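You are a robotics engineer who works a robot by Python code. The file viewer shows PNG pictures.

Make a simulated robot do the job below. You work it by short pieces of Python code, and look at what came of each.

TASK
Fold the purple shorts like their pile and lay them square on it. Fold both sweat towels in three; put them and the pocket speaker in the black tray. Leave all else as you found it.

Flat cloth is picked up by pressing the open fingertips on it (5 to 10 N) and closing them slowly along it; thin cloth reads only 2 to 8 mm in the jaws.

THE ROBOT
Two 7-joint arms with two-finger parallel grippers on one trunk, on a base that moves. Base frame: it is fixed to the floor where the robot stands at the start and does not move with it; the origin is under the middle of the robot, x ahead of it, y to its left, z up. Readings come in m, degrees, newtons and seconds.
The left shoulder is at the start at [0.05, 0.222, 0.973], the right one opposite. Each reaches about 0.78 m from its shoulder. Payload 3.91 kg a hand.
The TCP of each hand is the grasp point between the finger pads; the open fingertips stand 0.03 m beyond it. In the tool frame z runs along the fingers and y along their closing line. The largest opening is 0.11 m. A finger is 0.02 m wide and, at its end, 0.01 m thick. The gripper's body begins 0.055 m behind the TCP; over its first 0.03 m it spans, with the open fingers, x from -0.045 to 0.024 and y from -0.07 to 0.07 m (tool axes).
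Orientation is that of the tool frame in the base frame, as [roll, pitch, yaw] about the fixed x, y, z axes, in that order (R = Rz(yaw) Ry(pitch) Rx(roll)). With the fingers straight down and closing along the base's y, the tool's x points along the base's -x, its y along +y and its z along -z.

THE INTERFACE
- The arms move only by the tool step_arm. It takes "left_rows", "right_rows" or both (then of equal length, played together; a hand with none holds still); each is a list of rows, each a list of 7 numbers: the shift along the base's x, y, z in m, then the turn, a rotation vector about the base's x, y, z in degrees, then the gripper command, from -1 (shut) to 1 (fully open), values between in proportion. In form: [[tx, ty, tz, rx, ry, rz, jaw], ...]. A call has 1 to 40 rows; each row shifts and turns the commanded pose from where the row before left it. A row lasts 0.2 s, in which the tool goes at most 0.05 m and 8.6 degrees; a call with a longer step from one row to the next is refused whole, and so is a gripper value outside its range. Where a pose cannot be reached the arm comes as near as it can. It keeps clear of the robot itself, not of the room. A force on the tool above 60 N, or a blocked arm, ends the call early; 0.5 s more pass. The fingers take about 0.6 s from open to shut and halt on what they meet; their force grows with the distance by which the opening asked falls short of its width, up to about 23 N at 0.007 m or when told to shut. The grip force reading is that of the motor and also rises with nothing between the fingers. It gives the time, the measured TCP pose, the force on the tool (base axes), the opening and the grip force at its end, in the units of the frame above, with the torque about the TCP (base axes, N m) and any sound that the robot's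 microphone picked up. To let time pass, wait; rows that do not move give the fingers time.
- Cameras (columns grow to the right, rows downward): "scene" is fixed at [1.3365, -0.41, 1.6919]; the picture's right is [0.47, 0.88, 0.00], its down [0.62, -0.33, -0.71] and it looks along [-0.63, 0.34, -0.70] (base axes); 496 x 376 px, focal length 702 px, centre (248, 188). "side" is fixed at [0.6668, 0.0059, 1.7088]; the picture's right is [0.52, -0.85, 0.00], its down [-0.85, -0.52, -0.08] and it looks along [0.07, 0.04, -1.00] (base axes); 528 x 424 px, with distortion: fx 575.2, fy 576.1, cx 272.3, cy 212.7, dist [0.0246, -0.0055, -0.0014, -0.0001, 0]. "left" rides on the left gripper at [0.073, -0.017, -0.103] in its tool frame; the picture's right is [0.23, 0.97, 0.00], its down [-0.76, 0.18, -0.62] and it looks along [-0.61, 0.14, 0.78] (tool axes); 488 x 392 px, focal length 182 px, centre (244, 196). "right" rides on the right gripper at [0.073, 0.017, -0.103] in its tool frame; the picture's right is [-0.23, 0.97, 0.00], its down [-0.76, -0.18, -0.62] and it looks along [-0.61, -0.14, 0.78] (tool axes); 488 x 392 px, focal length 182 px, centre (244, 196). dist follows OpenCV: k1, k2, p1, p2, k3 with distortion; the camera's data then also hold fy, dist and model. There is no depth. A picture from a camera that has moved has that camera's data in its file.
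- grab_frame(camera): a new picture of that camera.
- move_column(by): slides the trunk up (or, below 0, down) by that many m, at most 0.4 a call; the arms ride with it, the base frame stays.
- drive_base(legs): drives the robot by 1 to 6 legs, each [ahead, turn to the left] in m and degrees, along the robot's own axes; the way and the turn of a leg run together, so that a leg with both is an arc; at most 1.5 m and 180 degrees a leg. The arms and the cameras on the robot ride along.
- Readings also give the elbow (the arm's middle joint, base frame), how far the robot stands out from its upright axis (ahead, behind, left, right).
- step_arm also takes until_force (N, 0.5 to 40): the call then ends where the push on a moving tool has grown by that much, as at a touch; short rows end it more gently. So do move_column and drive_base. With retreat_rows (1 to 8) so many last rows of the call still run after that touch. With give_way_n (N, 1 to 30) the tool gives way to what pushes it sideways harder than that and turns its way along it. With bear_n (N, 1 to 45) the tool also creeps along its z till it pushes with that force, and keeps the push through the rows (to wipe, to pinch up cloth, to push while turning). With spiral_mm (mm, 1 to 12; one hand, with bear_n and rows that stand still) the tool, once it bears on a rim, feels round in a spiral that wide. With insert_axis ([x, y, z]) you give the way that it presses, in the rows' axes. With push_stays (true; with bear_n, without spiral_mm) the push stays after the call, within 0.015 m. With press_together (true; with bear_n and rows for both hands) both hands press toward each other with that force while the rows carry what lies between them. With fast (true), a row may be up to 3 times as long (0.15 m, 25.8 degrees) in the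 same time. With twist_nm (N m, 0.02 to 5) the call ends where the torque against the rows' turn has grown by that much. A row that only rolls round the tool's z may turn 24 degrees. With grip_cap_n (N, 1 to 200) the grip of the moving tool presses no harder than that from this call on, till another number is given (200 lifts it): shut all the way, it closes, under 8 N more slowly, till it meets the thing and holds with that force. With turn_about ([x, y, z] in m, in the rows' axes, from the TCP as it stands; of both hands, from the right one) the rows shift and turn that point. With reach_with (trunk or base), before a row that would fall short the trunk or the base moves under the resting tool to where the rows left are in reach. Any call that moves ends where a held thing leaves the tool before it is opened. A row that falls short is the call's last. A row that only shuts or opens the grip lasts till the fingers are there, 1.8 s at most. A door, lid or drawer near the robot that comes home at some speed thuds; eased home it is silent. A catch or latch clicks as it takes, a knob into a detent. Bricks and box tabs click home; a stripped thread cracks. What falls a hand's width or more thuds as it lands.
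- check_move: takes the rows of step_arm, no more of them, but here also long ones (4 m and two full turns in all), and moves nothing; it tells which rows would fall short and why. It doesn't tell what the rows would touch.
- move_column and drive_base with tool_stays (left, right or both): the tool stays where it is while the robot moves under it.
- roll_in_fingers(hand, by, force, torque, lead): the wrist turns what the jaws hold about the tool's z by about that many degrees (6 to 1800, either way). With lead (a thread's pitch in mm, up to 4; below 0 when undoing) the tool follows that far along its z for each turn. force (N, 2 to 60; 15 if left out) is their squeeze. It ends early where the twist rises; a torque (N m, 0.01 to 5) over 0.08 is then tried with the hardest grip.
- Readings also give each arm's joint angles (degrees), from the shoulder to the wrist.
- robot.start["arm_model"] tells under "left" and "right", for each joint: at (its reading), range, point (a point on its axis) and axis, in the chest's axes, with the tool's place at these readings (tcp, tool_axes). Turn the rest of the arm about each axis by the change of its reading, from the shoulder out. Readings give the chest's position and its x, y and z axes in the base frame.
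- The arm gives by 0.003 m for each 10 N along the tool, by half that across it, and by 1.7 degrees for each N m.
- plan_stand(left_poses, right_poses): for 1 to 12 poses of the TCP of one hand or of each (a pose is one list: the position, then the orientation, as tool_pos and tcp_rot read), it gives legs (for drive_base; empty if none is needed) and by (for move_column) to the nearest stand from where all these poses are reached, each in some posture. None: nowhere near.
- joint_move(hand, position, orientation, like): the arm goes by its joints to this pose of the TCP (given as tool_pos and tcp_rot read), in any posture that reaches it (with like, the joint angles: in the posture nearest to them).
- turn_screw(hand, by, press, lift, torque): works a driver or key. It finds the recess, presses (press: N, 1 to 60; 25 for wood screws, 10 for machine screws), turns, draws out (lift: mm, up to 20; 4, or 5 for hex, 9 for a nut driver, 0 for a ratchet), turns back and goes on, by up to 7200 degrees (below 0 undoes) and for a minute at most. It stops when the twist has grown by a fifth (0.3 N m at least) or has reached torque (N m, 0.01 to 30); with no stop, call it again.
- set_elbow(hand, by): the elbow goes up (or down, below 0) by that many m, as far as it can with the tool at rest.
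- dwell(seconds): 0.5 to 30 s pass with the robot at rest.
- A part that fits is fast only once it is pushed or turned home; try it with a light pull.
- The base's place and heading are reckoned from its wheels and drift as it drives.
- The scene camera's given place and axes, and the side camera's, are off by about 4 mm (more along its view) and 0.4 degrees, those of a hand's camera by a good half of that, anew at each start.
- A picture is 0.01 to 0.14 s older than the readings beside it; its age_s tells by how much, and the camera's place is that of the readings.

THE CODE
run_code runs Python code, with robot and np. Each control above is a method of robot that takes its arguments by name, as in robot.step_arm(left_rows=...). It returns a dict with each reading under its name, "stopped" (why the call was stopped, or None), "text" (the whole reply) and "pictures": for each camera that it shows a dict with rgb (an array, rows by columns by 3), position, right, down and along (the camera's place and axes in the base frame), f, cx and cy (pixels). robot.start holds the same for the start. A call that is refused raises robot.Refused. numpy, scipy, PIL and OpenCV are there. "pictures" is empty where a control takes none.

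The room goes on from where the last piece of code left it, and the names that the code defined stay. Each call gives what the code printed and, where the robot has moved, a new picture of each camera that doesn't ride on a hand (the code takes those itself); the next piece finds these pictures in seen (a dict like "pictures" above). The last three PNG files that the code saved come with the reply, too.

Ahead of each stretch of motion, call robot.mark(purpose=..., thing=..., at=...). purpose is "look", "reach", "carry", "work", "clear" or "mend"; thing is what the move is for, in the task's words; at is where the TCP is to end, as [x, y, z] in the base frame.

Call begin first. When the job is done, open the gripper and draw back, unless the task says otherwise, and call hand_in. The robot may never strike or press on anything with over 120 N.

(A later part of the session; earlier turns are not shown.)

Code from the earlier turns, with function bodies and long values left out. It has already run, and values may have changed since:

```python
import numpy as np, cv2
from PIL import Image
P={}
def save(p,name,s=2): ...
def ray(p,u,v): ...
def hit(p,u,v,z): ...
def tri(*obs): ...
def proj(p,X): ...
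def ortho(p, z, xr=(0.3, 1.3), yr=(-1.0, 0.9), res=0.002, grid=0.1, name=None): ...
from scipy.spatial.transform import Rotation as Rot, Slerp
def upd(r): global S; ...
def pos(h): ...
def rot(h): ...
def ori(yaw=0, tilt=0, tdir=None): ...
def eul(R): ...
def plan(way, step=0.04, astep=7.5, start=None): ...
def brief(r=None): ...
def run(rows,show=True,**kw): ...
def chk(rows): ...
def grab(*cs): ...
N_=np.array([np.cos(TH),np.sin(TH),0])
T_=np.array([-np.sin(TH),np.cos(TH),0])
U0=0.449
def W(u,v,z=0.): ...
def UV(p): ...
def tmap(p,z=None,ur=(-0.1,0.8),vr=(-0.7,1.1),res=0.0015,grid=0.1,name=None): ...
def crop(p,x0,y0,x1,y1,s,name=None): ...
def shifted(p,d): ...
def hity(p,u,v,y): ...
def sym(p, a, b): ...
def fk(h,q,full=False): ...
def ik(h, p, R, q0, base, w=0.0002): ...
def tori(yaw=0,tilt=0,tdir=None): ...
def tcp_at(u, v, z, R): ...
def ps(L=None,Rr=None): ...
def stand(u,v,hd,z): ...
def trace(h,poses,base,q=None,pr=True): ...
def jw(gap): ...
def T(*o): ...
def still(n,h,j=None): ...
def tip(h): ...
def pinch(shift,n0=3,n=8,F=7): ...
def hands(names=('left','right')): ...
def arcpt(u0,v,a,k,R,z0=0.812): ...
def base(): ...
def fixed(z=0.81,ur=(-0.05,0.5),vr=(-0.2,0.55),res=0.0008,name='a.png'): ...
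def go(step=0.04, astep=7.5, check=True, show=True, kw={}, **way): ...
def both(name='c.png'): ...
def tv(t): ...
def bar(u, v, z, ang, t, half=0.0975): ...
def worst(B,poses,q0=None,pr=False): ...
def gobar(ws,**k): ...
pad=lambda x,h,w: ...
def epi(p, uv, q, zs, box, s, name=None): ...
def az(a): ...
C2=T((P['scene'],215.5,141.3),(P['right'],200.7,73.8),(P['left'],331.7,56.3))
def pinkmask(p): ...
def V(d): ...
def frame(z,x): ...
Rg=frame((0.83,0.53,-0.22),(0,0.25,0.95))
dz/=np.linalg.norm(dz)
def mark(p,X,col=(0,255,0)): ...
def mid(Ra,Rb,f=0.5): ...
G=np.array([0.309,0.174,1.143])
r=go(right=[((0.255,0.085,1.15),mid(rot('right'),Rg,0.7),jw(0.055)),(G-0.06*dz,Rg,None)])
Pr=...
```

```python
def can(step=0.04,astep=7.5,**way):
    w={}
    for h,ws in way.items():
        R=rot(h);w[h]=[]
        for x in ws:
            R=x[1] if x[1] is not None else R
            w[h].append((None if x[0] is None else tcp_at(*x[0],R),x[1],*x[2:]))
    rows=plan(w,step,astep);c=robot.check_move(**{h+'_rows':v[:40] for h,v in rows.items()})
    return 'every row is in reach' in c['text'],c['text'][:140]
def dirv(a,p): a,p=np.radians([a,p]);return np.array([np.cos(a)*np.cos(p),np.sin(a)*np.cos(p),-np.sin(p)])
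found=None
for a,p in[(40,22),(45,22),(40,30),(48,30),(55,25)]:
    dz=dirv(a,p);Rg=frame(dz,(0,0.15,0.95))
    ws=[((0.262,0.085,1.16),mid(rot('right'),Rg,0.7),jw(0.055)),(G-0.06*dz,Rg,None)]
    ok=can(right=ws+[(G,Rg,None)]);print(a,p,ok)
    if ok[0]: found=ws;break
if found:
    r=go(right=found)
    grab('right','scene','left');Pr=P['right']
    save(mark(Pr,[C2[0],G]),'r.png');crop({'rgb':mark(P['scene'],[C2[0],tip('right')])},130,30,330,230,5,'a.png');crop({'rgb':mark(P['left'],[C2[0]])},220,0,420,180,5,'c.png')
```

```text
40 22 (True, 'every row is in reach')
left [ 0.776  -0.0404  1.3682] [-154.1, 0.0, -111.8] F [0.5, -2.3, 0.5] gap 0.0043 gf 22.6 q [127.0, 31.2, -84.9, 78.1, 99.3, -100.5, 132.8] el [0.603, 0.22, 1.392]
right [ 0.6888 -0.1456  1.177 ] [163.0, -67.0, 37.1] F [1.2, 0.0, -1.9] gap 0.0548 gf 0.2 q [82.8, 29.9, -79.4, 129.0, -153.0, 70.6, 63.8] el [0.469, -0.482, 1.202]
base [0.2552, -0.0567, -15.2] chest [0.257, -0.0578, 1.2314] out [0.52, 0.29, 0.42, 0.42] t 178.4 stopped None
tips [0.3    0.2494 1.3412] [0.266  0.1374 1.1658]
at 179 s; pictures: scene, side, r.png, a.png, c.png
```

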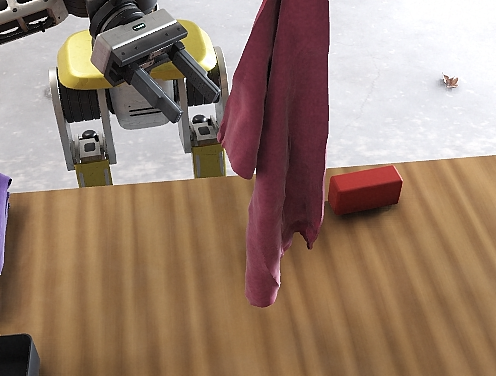

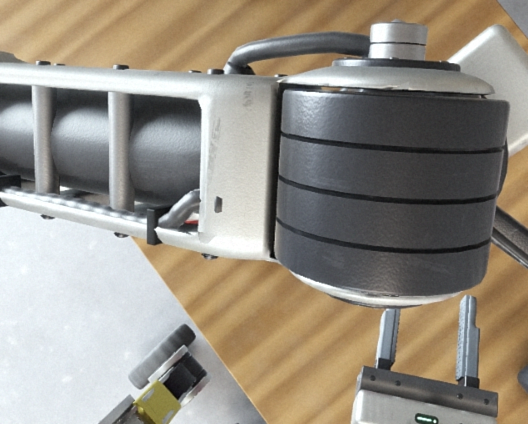

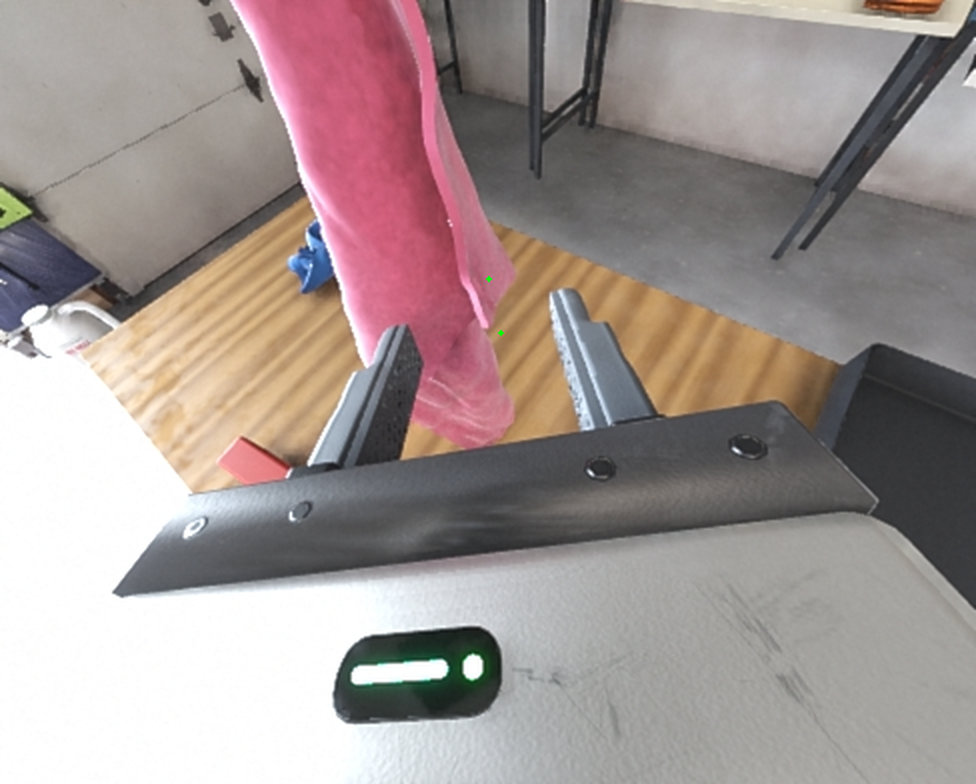

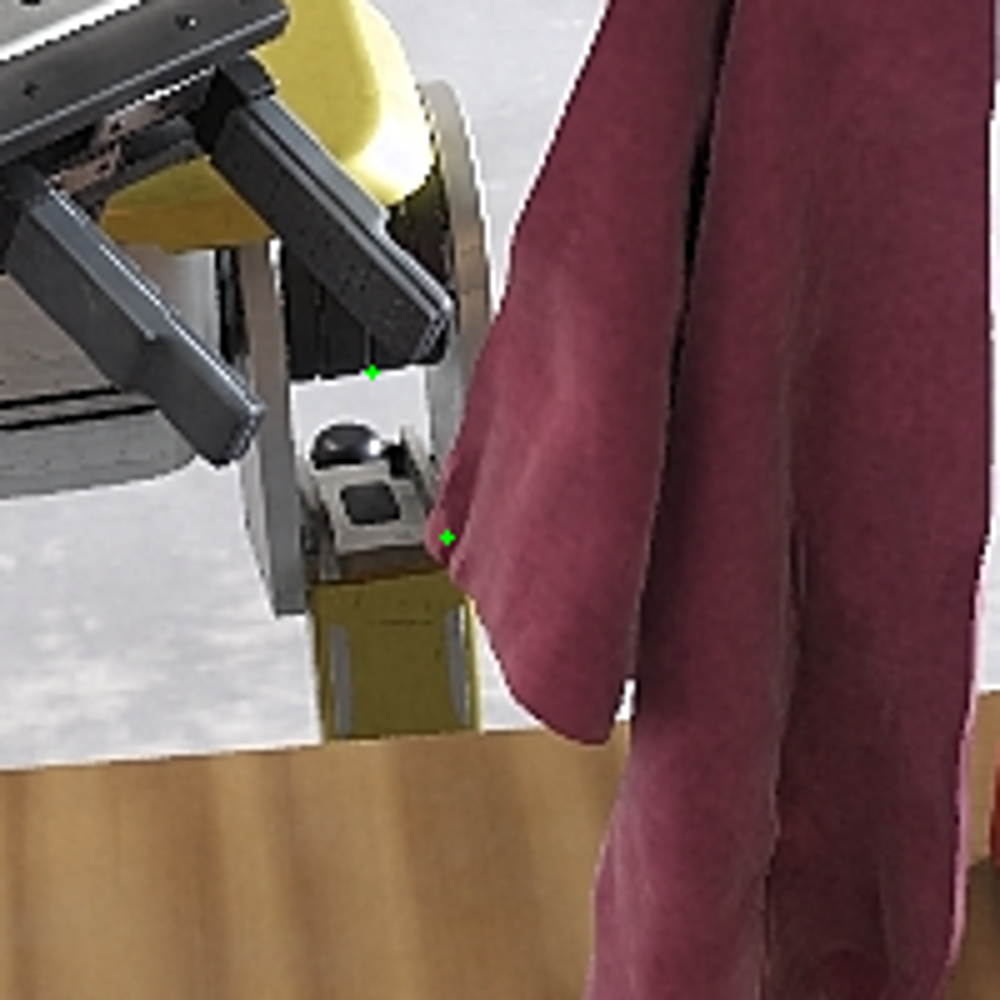

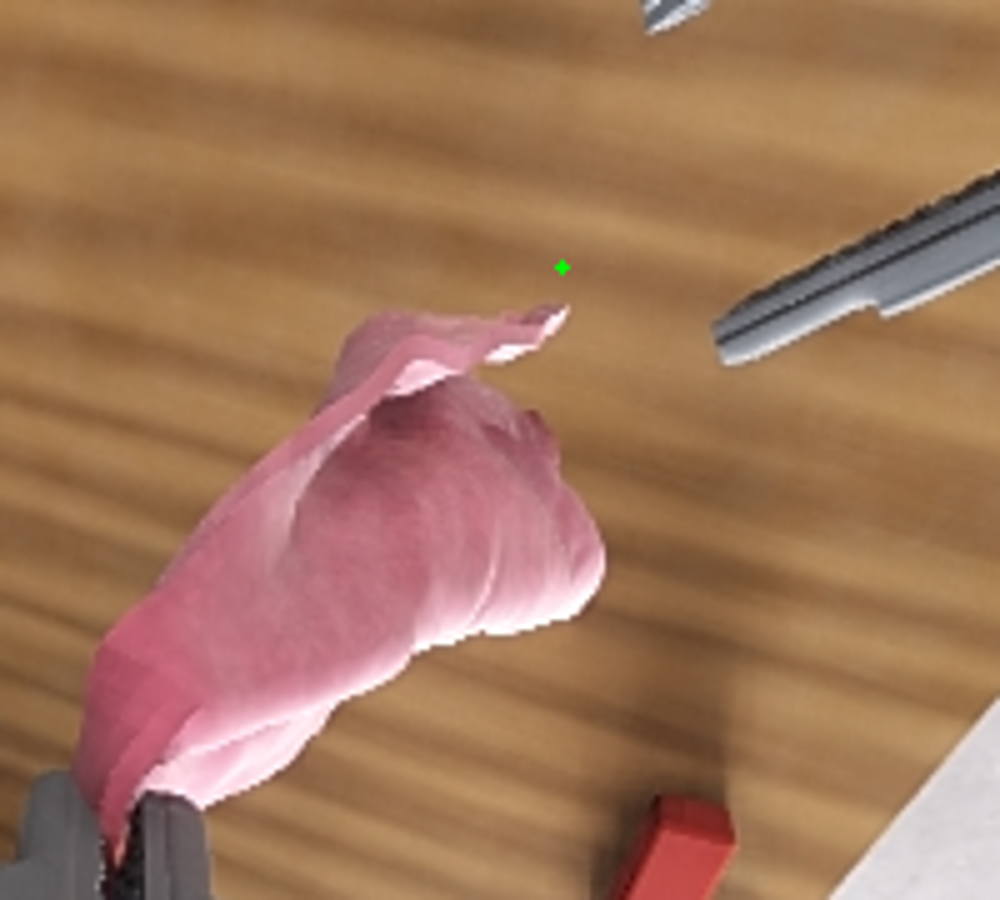

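```python
c2,e=T((P['right'],242.5,164),(P['left'],333.6,61.4));print(c2,e)
G=c2+0.027*dirv(36,12)+0.016*np.array([0,0.3,0.95]);print(G)
if np.linalg.norm(c2-C2[0])<0.02:
    r=go(step=0.02,right=[(G,Rg,jw(0.045)),(None,None,-1,4)])
    both()
```

```text
[0.2838 0.1591 1.1361] [0.0014, 0.0014]
[0.3052 0.1794 1.1457]
left [ 0.7764 -0.0397  1.368 ] [-154.1, 0.0, -111.8] F [-0.4, -2.1, -0.6] gap 0.0043 gf 23.2 q [127.1, 31.1, -84.9, 78.0, 99.3, -100.6, 132.7] el [0.603, 0.22, 1.392]
right [ 0.7414 -0.1206  1.1565] [162.9, -66.8, 36.9] F [0.5, 3.0, 0.1] gap 0.0032 gf 22.3 q [81.7, 22.4, -82.2, 115.8, -156.2, 64.9, 62.6] el [0.492, -0.45, 1.192]
base [0.2552, -0.0567, -15.2] chest [0.2573, -0.0574, 1.2306] out [0.52, 0.29, 0.42, 0.37] t 181.7 stopped None
tips [0.3002 0.2502 1.341 ] [0.3057 0.18   1.1452]
at 182 s; pictures: scene, side, c.png
```

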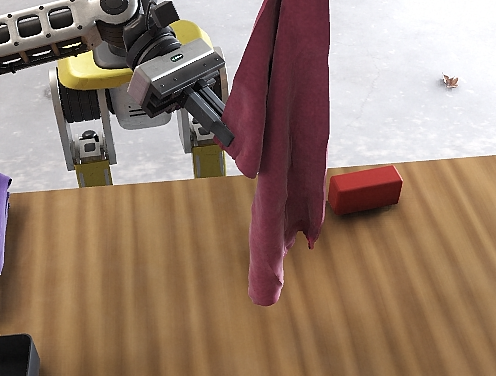

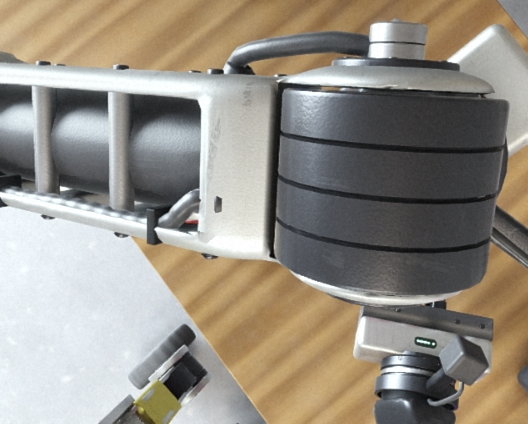

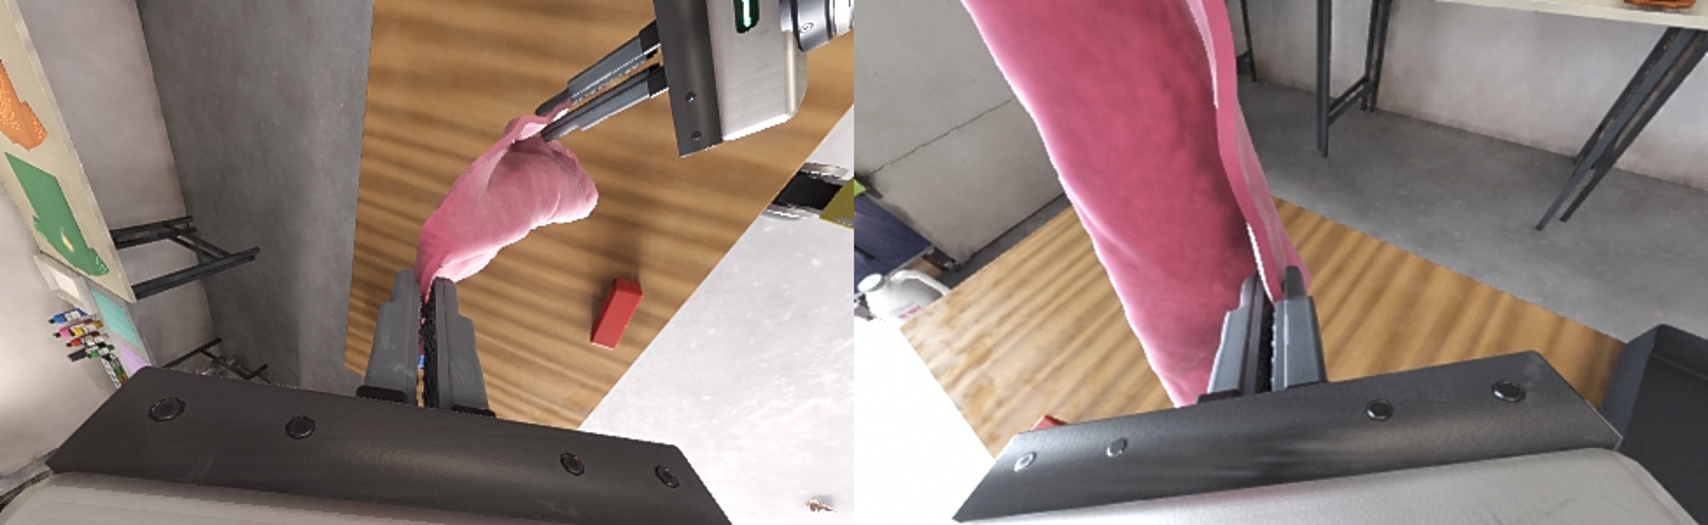

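```python
robot.mark(purpose='work',thing='pink sweat towel',at=W(0.25,0.02,0.85).tolist())
RLt=tori(90,30,-10);RRt=tori(-90,30,10);Ra=rot('right');Rb=rot('left')
Lw=[];Rw=[]
for f,a in[(0.33,42),(0.66,68),(1.0,90)]:
    l=np.array([0.30,0.25,1.341])*(1-f)+np.array([0.40,0.232,1.30])*f;rr=0.208+0.004*f
    Lw.append((l,mid(Rb,RLt,f),None));Rw.append((l+rr*np.array([0,-np.sin(np.radians(a)),-np.cos(np.radians(a))]),mid(Ra,RRt,f),None))
r=go(step=0.035,left=Lw,right=Rw)
if r: both();grab('scene');crop(P['scene'],60,0,400,376,3,'a.png')
```

```text
left [ 0.8616 -0.0908  1.3262] [-150.5, -5.0, -113.1] F [-2.2, -0.7, 0.4] gap 0.0043 gf 23.1 q [117.7, 22.6, -85.8, 61.2, 93.7, -87.7, 124.2] el [0.63, 0.17, 1.365]
right [ 0.7813 -0.2922  1.3264] [149.9, -5.1, 69.7] F [1.6, -0.8, -2.1] gap 0.0032 gf 23.3 q [118.2, 18.2, -84.1, 66.9, -92.7, 92.6, -34.6] el [0.472, -0.423, 1.37]
base [0.2552, -0.0567, -15.2] chest [0.2572, -0.0575, 1.2318] out [0.62, 0.29, 0.38, 0.36] t 185.0 stopped None
tips [0.3998 0.2316 1.3002] [0.4    0.0201 1.3005]
at 186 s; pictures: scene, side, c.png, a.png
```

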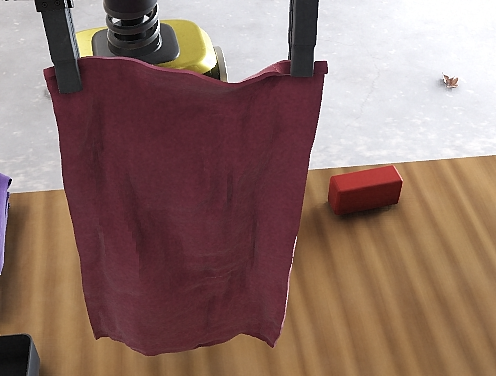

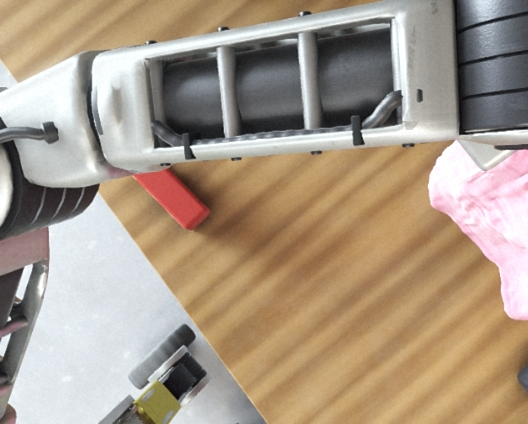

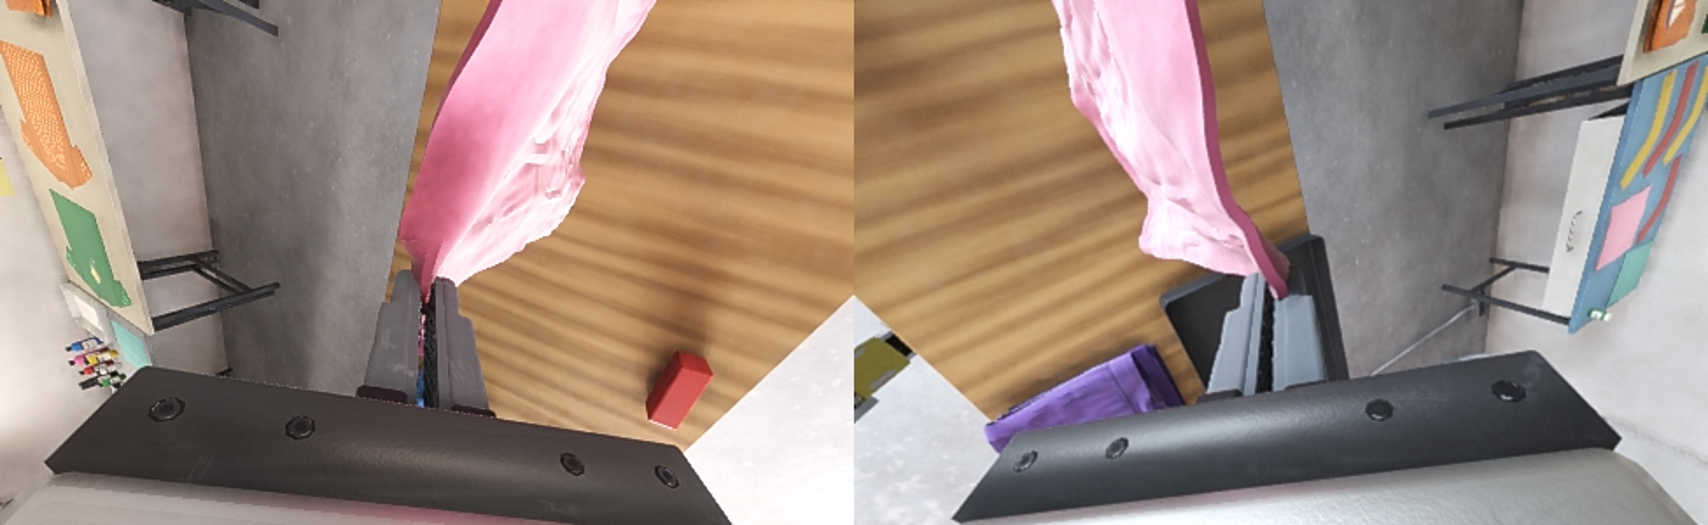

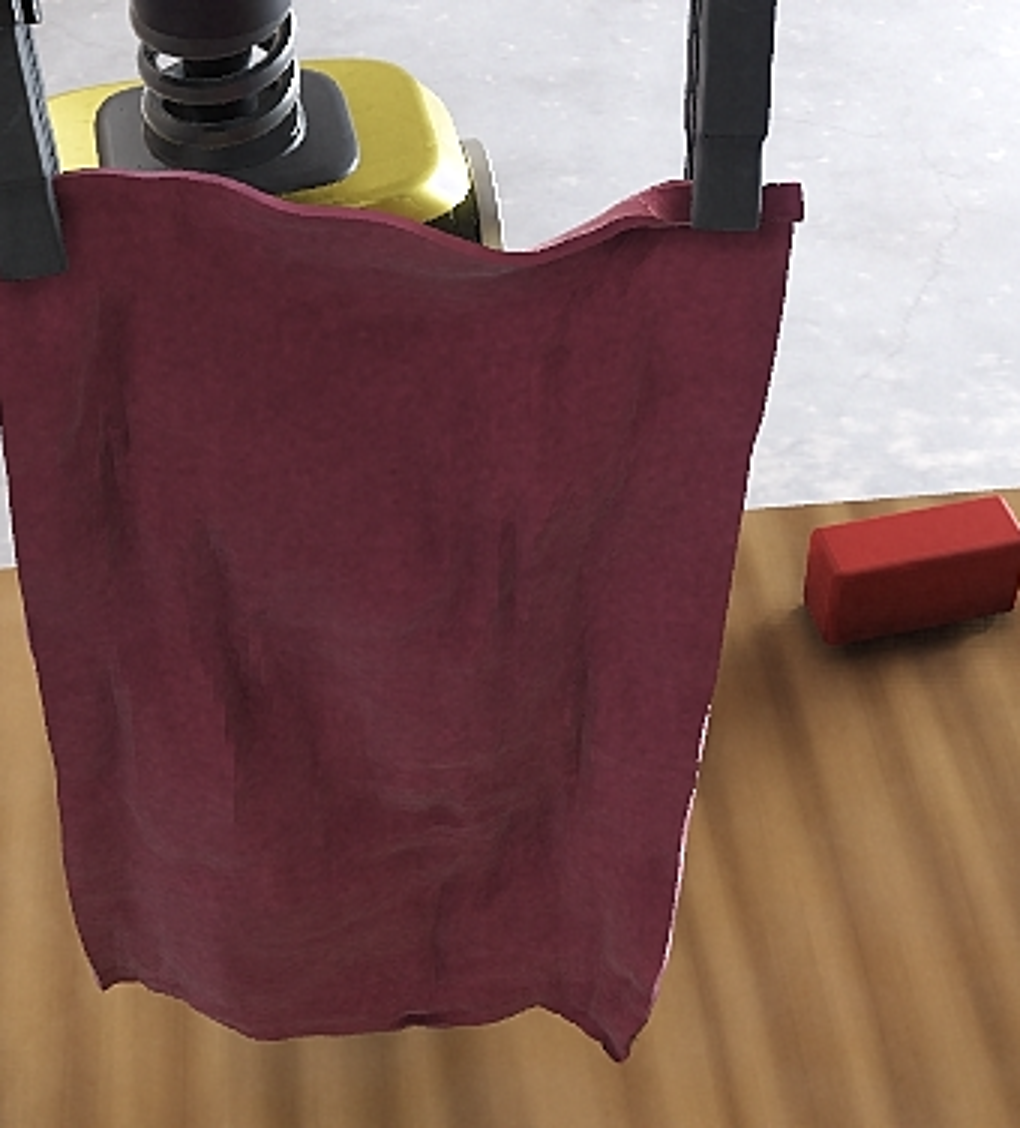

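```python
def hitu(p,a,b,u):
    o,d=ray(p,a,b);t=(u+U0-o@N_)/(d@N_);return UV(o+t*d)
for px in[(95,330),(160,345),(267,352),(327,62),(44,68)]: print(hitu(P['scene'],*px,0.395))
def two(ws,vl,vr,ti=5,**k):
    # both hands side by side, closing along u; ws: (u,z,tilt[,jaw[,rows]])
    L=[];Rr=[]
    for w in ws:
        Rx=lambda s:Rot.from_rotvec(-T_*np.radians(w[2]))*tori(90*s,ti,-90*s)
        ex=tuple(w[3:]) if len(w)>3 else (None,)
        L.append(((w[0],vl,w[1]),Rx(1),*ex));Rr.append(((w[0],vr,w[1]),Rx(-1),*ex))
    return go(left=L,right=Rr,**k)
VL,VR=0.236,0.017
r=two([(0.45,1.30,34)],VL,VR,step=0.02)
if r:
    r=upd(robot.move_column(by=-0.07));grab('scene');crop(P['scene'],30,0,400,376,3,'a.png');print(tip('left'),tip('right'));brief()
```

```text
[ 0.395  -0.0285  0.9031]
[0.395  0.0531 0.8528]
[0.395  0.2036 0.8079]
[0.395  0.2519 1.3061]
[ 0.395  -0.0112  1.32  ]
left [ 0.9078 -0.1046  1.3243] [-146.0, -4.2, -114.0] F [0.3, -0.9, -0.7] gap 0.0043 gf 22.8 q [115.3, 16.3, -85.5, 47.9, 89.9, -82.2, 115.9] el [0.634, 0.137, 1.358]
right [ 0.8252 -0.3127  1.3243] [146.0, -4.0, 71.0] F [1.0, -0.3, -1.2] gap 0.0032 gf 23.4 q [116.5, 14.3, -85.6, 55.9, -96.6, 87.0, -43.3] el [0.485, -0.4061, 1.364]
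base [0.2552, -0.0566, -15.2] chest [0.2571, -0.0572, 1.2318] out [0.67, 0.29, 0.35, 0.34] t 191.1 stopped None
tips [0.4498 0.236  1.2995] [0.45   0.0171 1.2995]
[0.4494 0.2358 1.2304] [0.4496 0.0165 1.2312]
left [ 0.9073 -0.1046  1.2552] [-146.0, -4.2, -114.0] F [0.2, -3.1, 0.8] gap 0.0043 gf 23.5 q [116.2, 16.4, -87.6, 48.0, 91.8, -81.5, 116.0] el [0.633, 0.137, 1.291]
right [ 0.8246 -0.3131  1.256 ] [145.9, -4.1, 71.0] F [2.3, 0.1, -1.5] gap 0.0032 gf 22.5 q [117.1, 14.4, -86.6, 55.8, -95.7, 86.6, -43.3] el [0.484, -0.406, 1.297]
base [0.2552, -0.0566, -15.2] chest [0.2571, -0.0573, 1.162] out [0.67, 0.29, 0.35, 0.34] t 192.6 stopped None
at 193 s; pictures: scene, side, a.png
```

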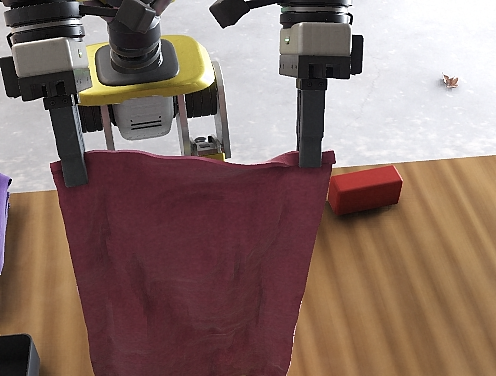

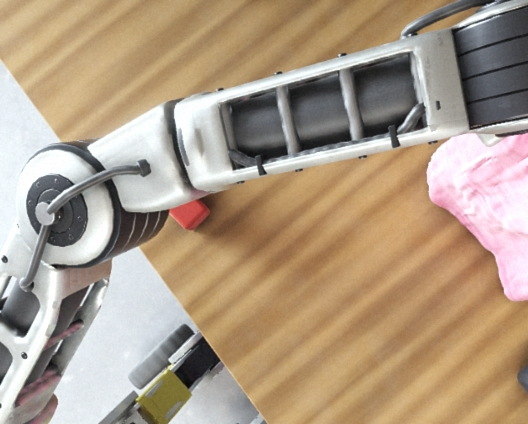

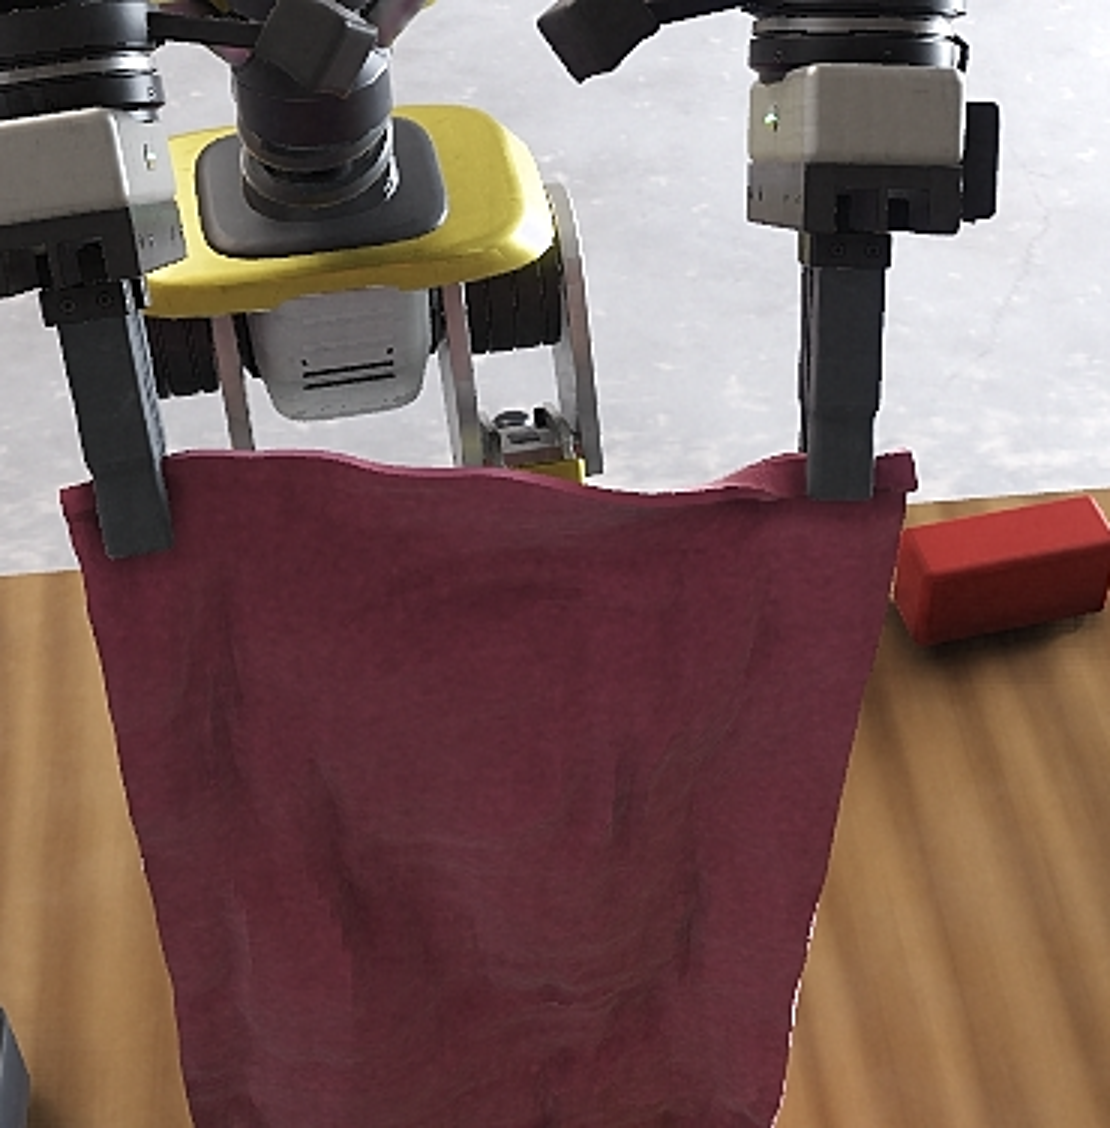

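```python
r=two([(0.39,1.228,30),(0.32,1.175,24),(0.24,1.095,16),(0.17,1.02,8),(0.115,0.965,0)],VL,VR,step=0.035)
if r: both();fixed(0.803,(-0.02,0.56),(-0.12,0.45),0.0008)
```

```text
left [0.6128 0.013  0.9948] [-179.9, -5.1, -111.8] F [1.7, -1.7, -0.4] gap 0.0043 gf 23.0 q [100.6, 54.5, -96.8, 130.8, 97.6, -82.6, 159.2] el [0.605, 0.317, 1.195]
right [ 0.5295 -0.1949  0.9941] [-179.7, -4.8, 68.4] F [1.6, -0.8, 0.1] gap 0.0032 gf 23.3 q [96.2, 32.5, -91.3, 129.0, -85.5, 83.5, 12.7] el [0.46, -0.491, 1.19]
base [0.2552, -0.0567, -15.2] chest [0.2573, -0.0575, 1.1625] out [0.38, 0.29, 0.51, 0.42] t 199.6 stopped None
tips [0.1156 0.236  0.9649] [0.1149 0.0172 0.9642]
at 200 s; pictures: scene, side, c.png, a.png
```

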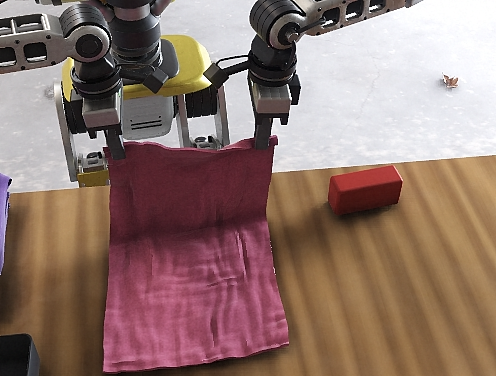

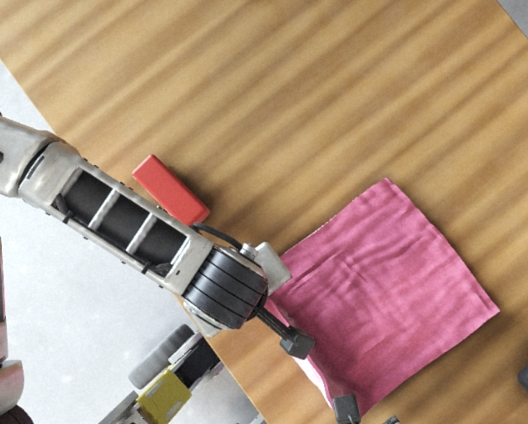

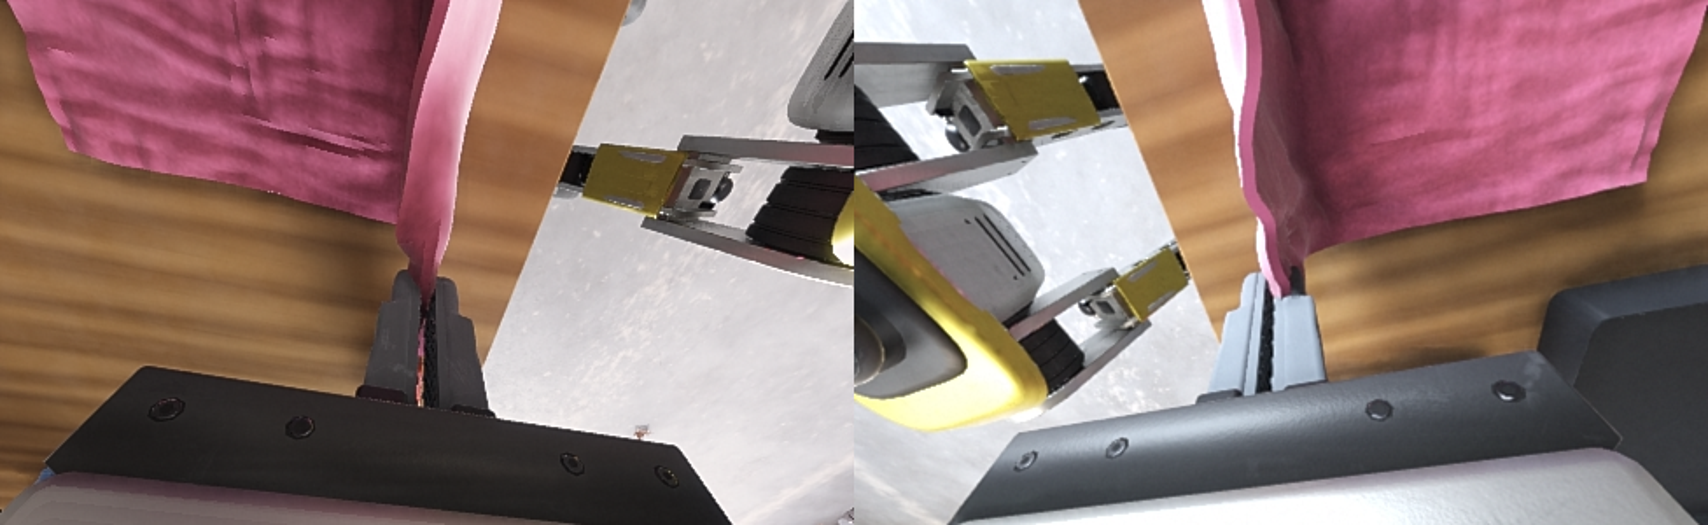

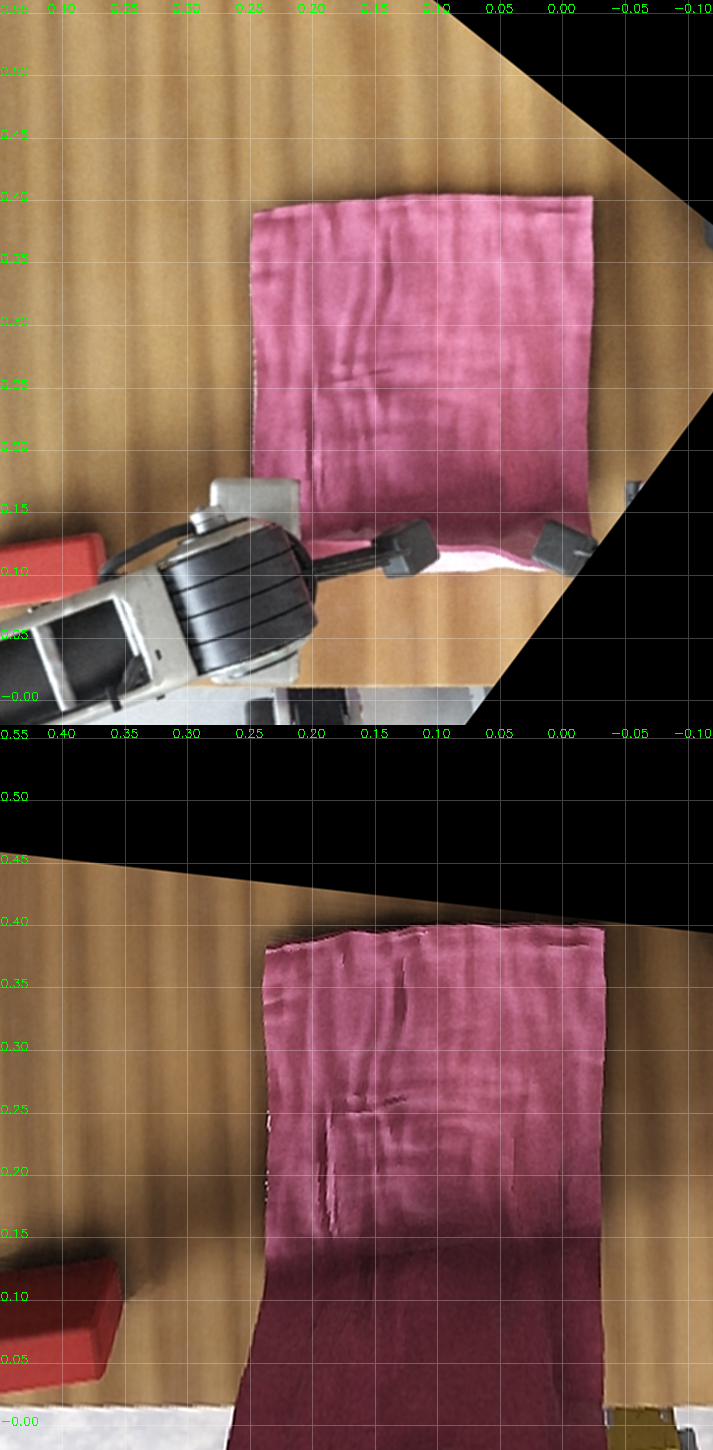

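```python
r=two([(0.098,0.940,-5),(0.135,0.908,-18),(0.178,0.862,-32),(0.212,0.822,-42)],VL,VR,step=0.025)
if r:
    fixed(0.803,(-0.02,0.56),(-0.12,0.45),0.0008);both()
```

```text
left [ 0.7212 -0.0301  0.8435] [137.9, -4.0, -108.4] F [0.7, 0.9, 0.2] gap 0.0043 gf 22.9 q [76.8, 15.2, -104.6, 47.3, 115.8, -103.8, 116.8] el [0.653, 0.126, 1.09]
right [ 0.638  -0.2381  0.8435] [-138.1, -3.8, 65.0] F [-0.4, -0.9, 2.2] gap 0.0032 gf 23.1 q [72.9, 15.3, -95.8, 57.3, -63.8, 96.6, -41.0] el [0.5, -0.415, 1.074]
base [0.2552, -0.0567, -15.2] chest [0.257, -0.0573, 1.1619] out [0.63, 0.29, 0.35, 0.35] t 203.0 stopped None
tips [0.2122 0.236  0.8213] [0.2119 0.0173 0.8212]
at 203 s; pictures: scene, side, a.png, c.png
```

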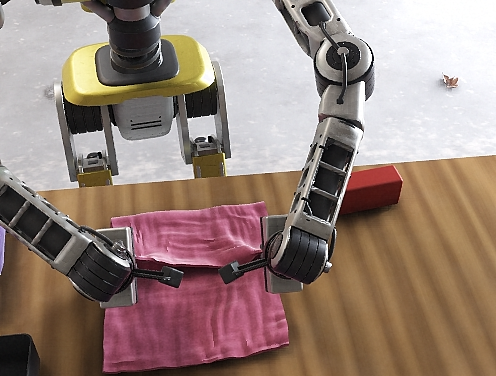

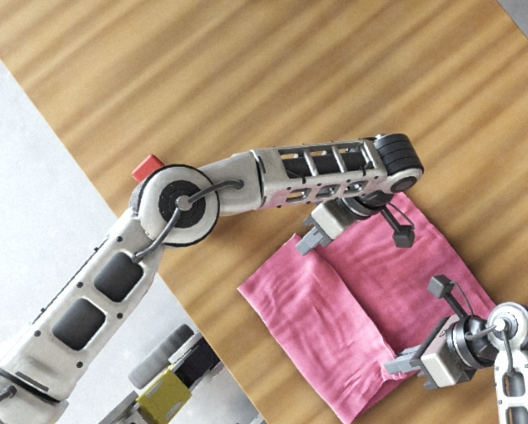

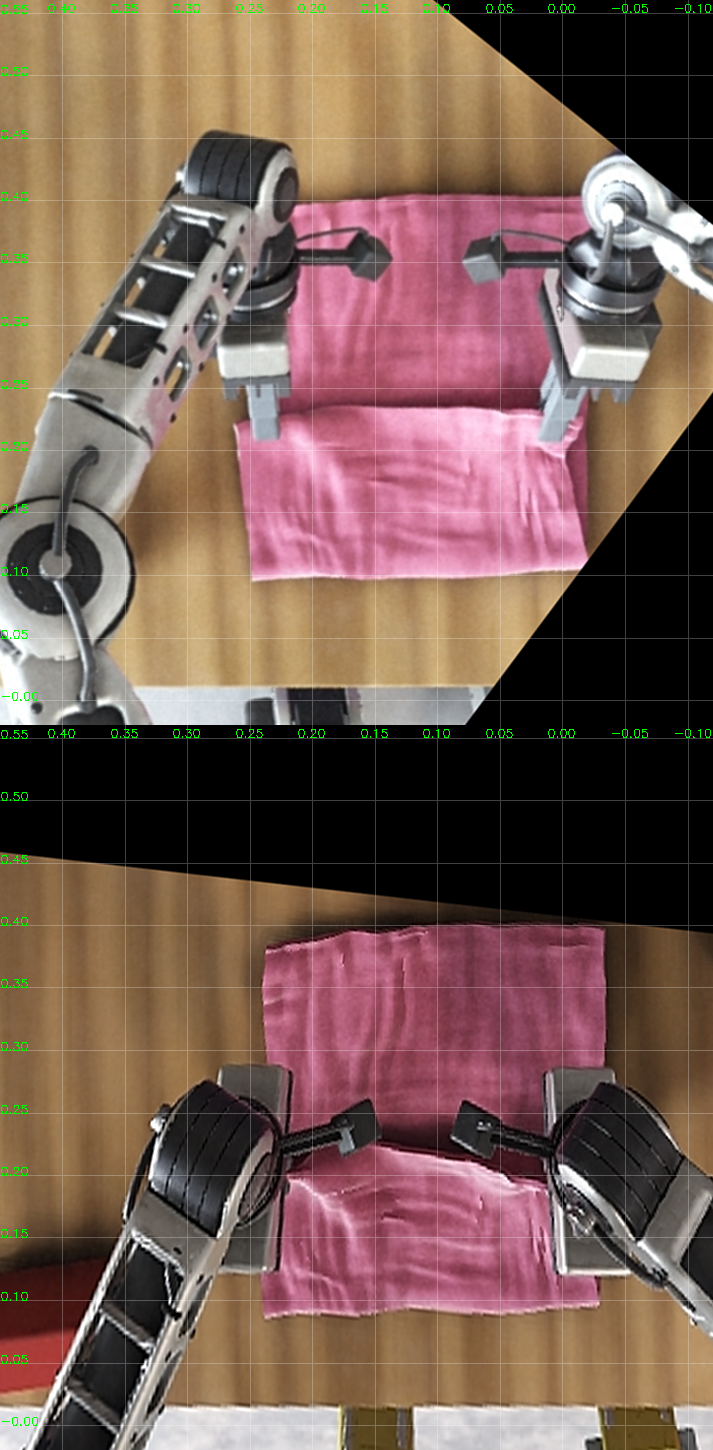

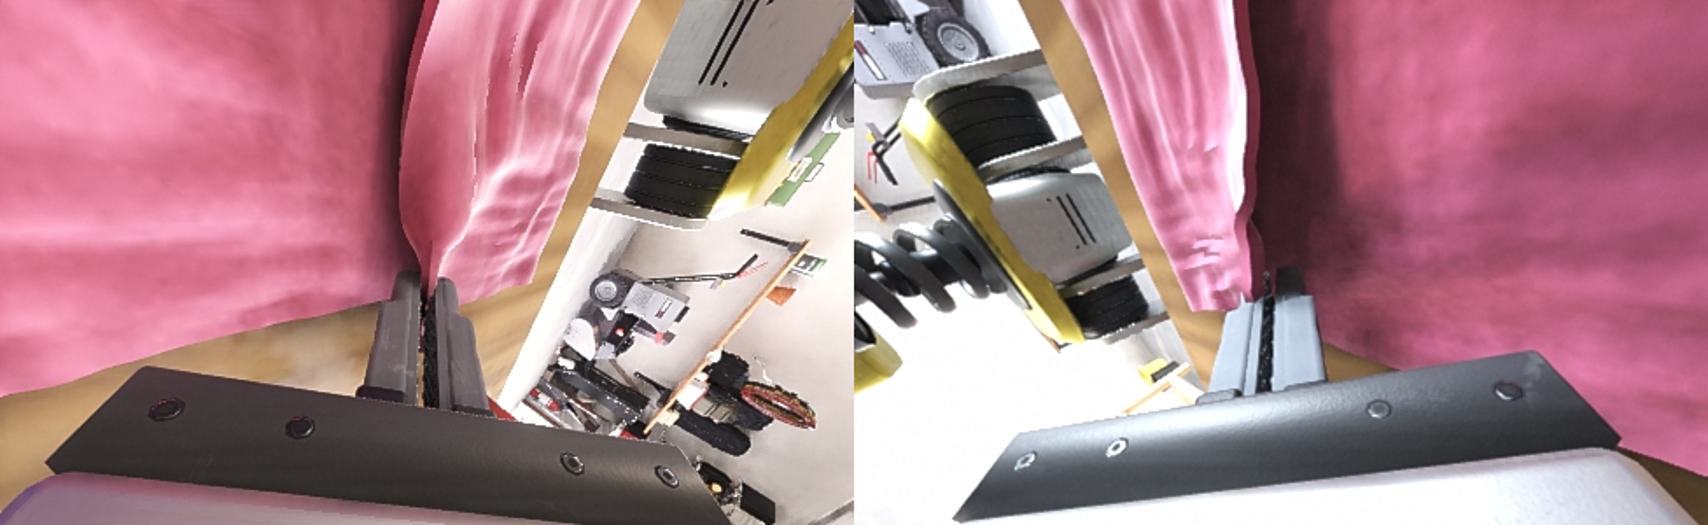

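```python
VL,VR=0.224,0.005
r=two([(0.215,0.816,-42),(0.215,0.820,-38,jw(0.028),3),(0.24,0.818,-26),(0.262,0.822,-15)],VL,VR,step=0.02)
robot.mark(purpose='reach',thing='pink sweat towel',at=W(0.38,0.22,0.835).tolist())
r=two([(0.30,0.865,-6,jw(0.04)),(0.35,0.88,0)],VL,VR,ti=2)
fixed(0.803,(-0.02,0.56),(-0.12,0.45),0.0008)
Image.fromarray(np.hstack([tmap(robot.grab_frame(camera=h)['pictures'][h],0.803,(0.05,0.46),(-0.08,0.3),0.0006,0.05) for h in('left','right')])).save('b.png')
def Rside(s,t,ti=5,yaw=90): return Rot.from_rotvec(-T_*np.radians(t))*tori(yaw*s,ti,-90*s)
b=base()
for cz in(1.16,1.11):
    print(cz)
    for h,s,v in(('left',1,0.225),('right',-1,0.0)):
        trace(h,[(tcp_at(u,v,z,Rside(s,t,ti)),Rside(s,t,ti)) for u,z,t,ti in[(0.375,0.803,-3,0),(0.25,0.92,12,3),(0.125,0.825,20,5),(0.125,0.825,38,5)]],(*b[:3],cz))
```

```text
left [ 0.7509 -0.0554  0.8521] [165.1, -4.5, -110.6] F [-0.1, 1.0, -2.0] gap 0.0284 gf 0.1 q [83.5, 24.8, -104.7, 71.4, 103.3, -80.2, 128.2] el [0.659, 0.174, 1.126]
right [ 0.6692 -0.264   0.851 ] [-164.7, -5.1, 66.8] F [1.1, -0.7, 0.4] gap 0.0281 gf 0.2 q [79.1, 25.0, -98.1, 78.1, -81.1, 78.8, -31.6] el [0.481, -0.461, 1.107]
base [0.2552, -0.0567, -15.2] chest [0.2572, -0.0573, 1.1627] out [0.58, 0.29, 0.4, 0.4] t 205.0 stopped None
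tips [0.2615 0.2237 0.8232] [0.2625 0.0049 0.8222]
left [ 0.8264 -0.0855  0.9097] [180.0, -2.2, -111.4] F [-0.6, -0.6, 0.0] gap 0.0406 gf 0.0 q [89.8, 20.1, -103.4, 63.3, 97.8, -76.5, 126.0] el [0.662, 0.15, 1.158]
right [ 0.7435 -0.2915  0.9105] [-180.0, -1.7, 68.3] F [0.7, -0.2, 0.2] gap 0.0397 gf 0.1 q [87.1, 20.9, -97.9, 71.4, -88.7, 79.3, -33.1] el [0.498, -0.445, 1.147]
base [0.2552, -0.0566, -15.2] chest [0.2572, -0.0573, 1.1637] out [0.62, 0.29, 0.38, 0.38] t 206.4 stopped None
tips [0.3505 0.225  0.8797] [0.3496 0.005  0.8805]
1.16
left [0.377 0.225 0.833] err 0.000 0.0 [  80.    6. -104.   34.   98.  -76.  112.] elb z 1.10
left [0.244 0.227 0.949] err 0.000 0.0 [  94.   41. -100.  109.   81.  -74.  152.] elb z 1.17
left [0.115 0.228 0.853] err 0.000 0.0 [ 63.  55. -94. 137.  41. -75. 170.] elb z 1.07
left [0.107 0.228 0.849] err 0.002 0.0 [ 18.  55. -63. 142.   5. -76. 159.] elb z 0.99
right [ 0.377 -0.     0.833] err 0.000 0.0 [ 79.  12. -99.  49. -89.  76. -46.] elb z 1.10
right [ 0.244 -0.002  0.949] err 0.000 0.0 [  90.   34.  -95.  112. -104.   81.   -5.] elb z 1.16
right [ 0.115 -0.003  0.853] err 0.000 0.0 [  72.   32. -107.  135. -140.   87.   24.] elb z 1.08
right [ 0.107 -0.003  0.849] err 0.000 0.0 [  73.   23. -122.  138. -161.   99.   40.] elb z 1.07
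1.11
left [0.377 0.225 0.833] err 0.000 0.0 [  86.    9. -103.   42.   99.  -80.  115.] elb z 1.08
left [0.244 0.227 0.949] err 0.000 0.0 [ 99.  42. -96. 109.  87. -79. 151.] elb z 1.14
left [0.115 0.228 0.853] err 0.000 0.0 [ 70.  56. -90. 141.  51. -79. 170.] elb z 1.05
left [0.107 0.228 0.849] err 0.031 3.2 [  9.  40. -40. 142.  15. -90. 139.] elb z 0.88
right [ 0.377 -0.     0.833] err 0.000 0.0 [ 84.  14. -98.  55. -87.  81. -43.] elb z 1.08
right [ 0.244 -0.002  0.949] err 0.000 0.0 [ 96.  35. -92. 112. -96.  85.  -6.] elb z 1.14
right [ 0.115 -0.003  0.853] err 0.000 0.0 [  81.   32. -103.  140. -129.   89.   26.] elb z 1.06
right [ 0.107 -0.003  0.849] err 0.007 1.4 [  87.   17. -121.  142. -146.   99.   47.] elb z 1.09
at 206 s; pictures: scene, side, a.png, b.png
```

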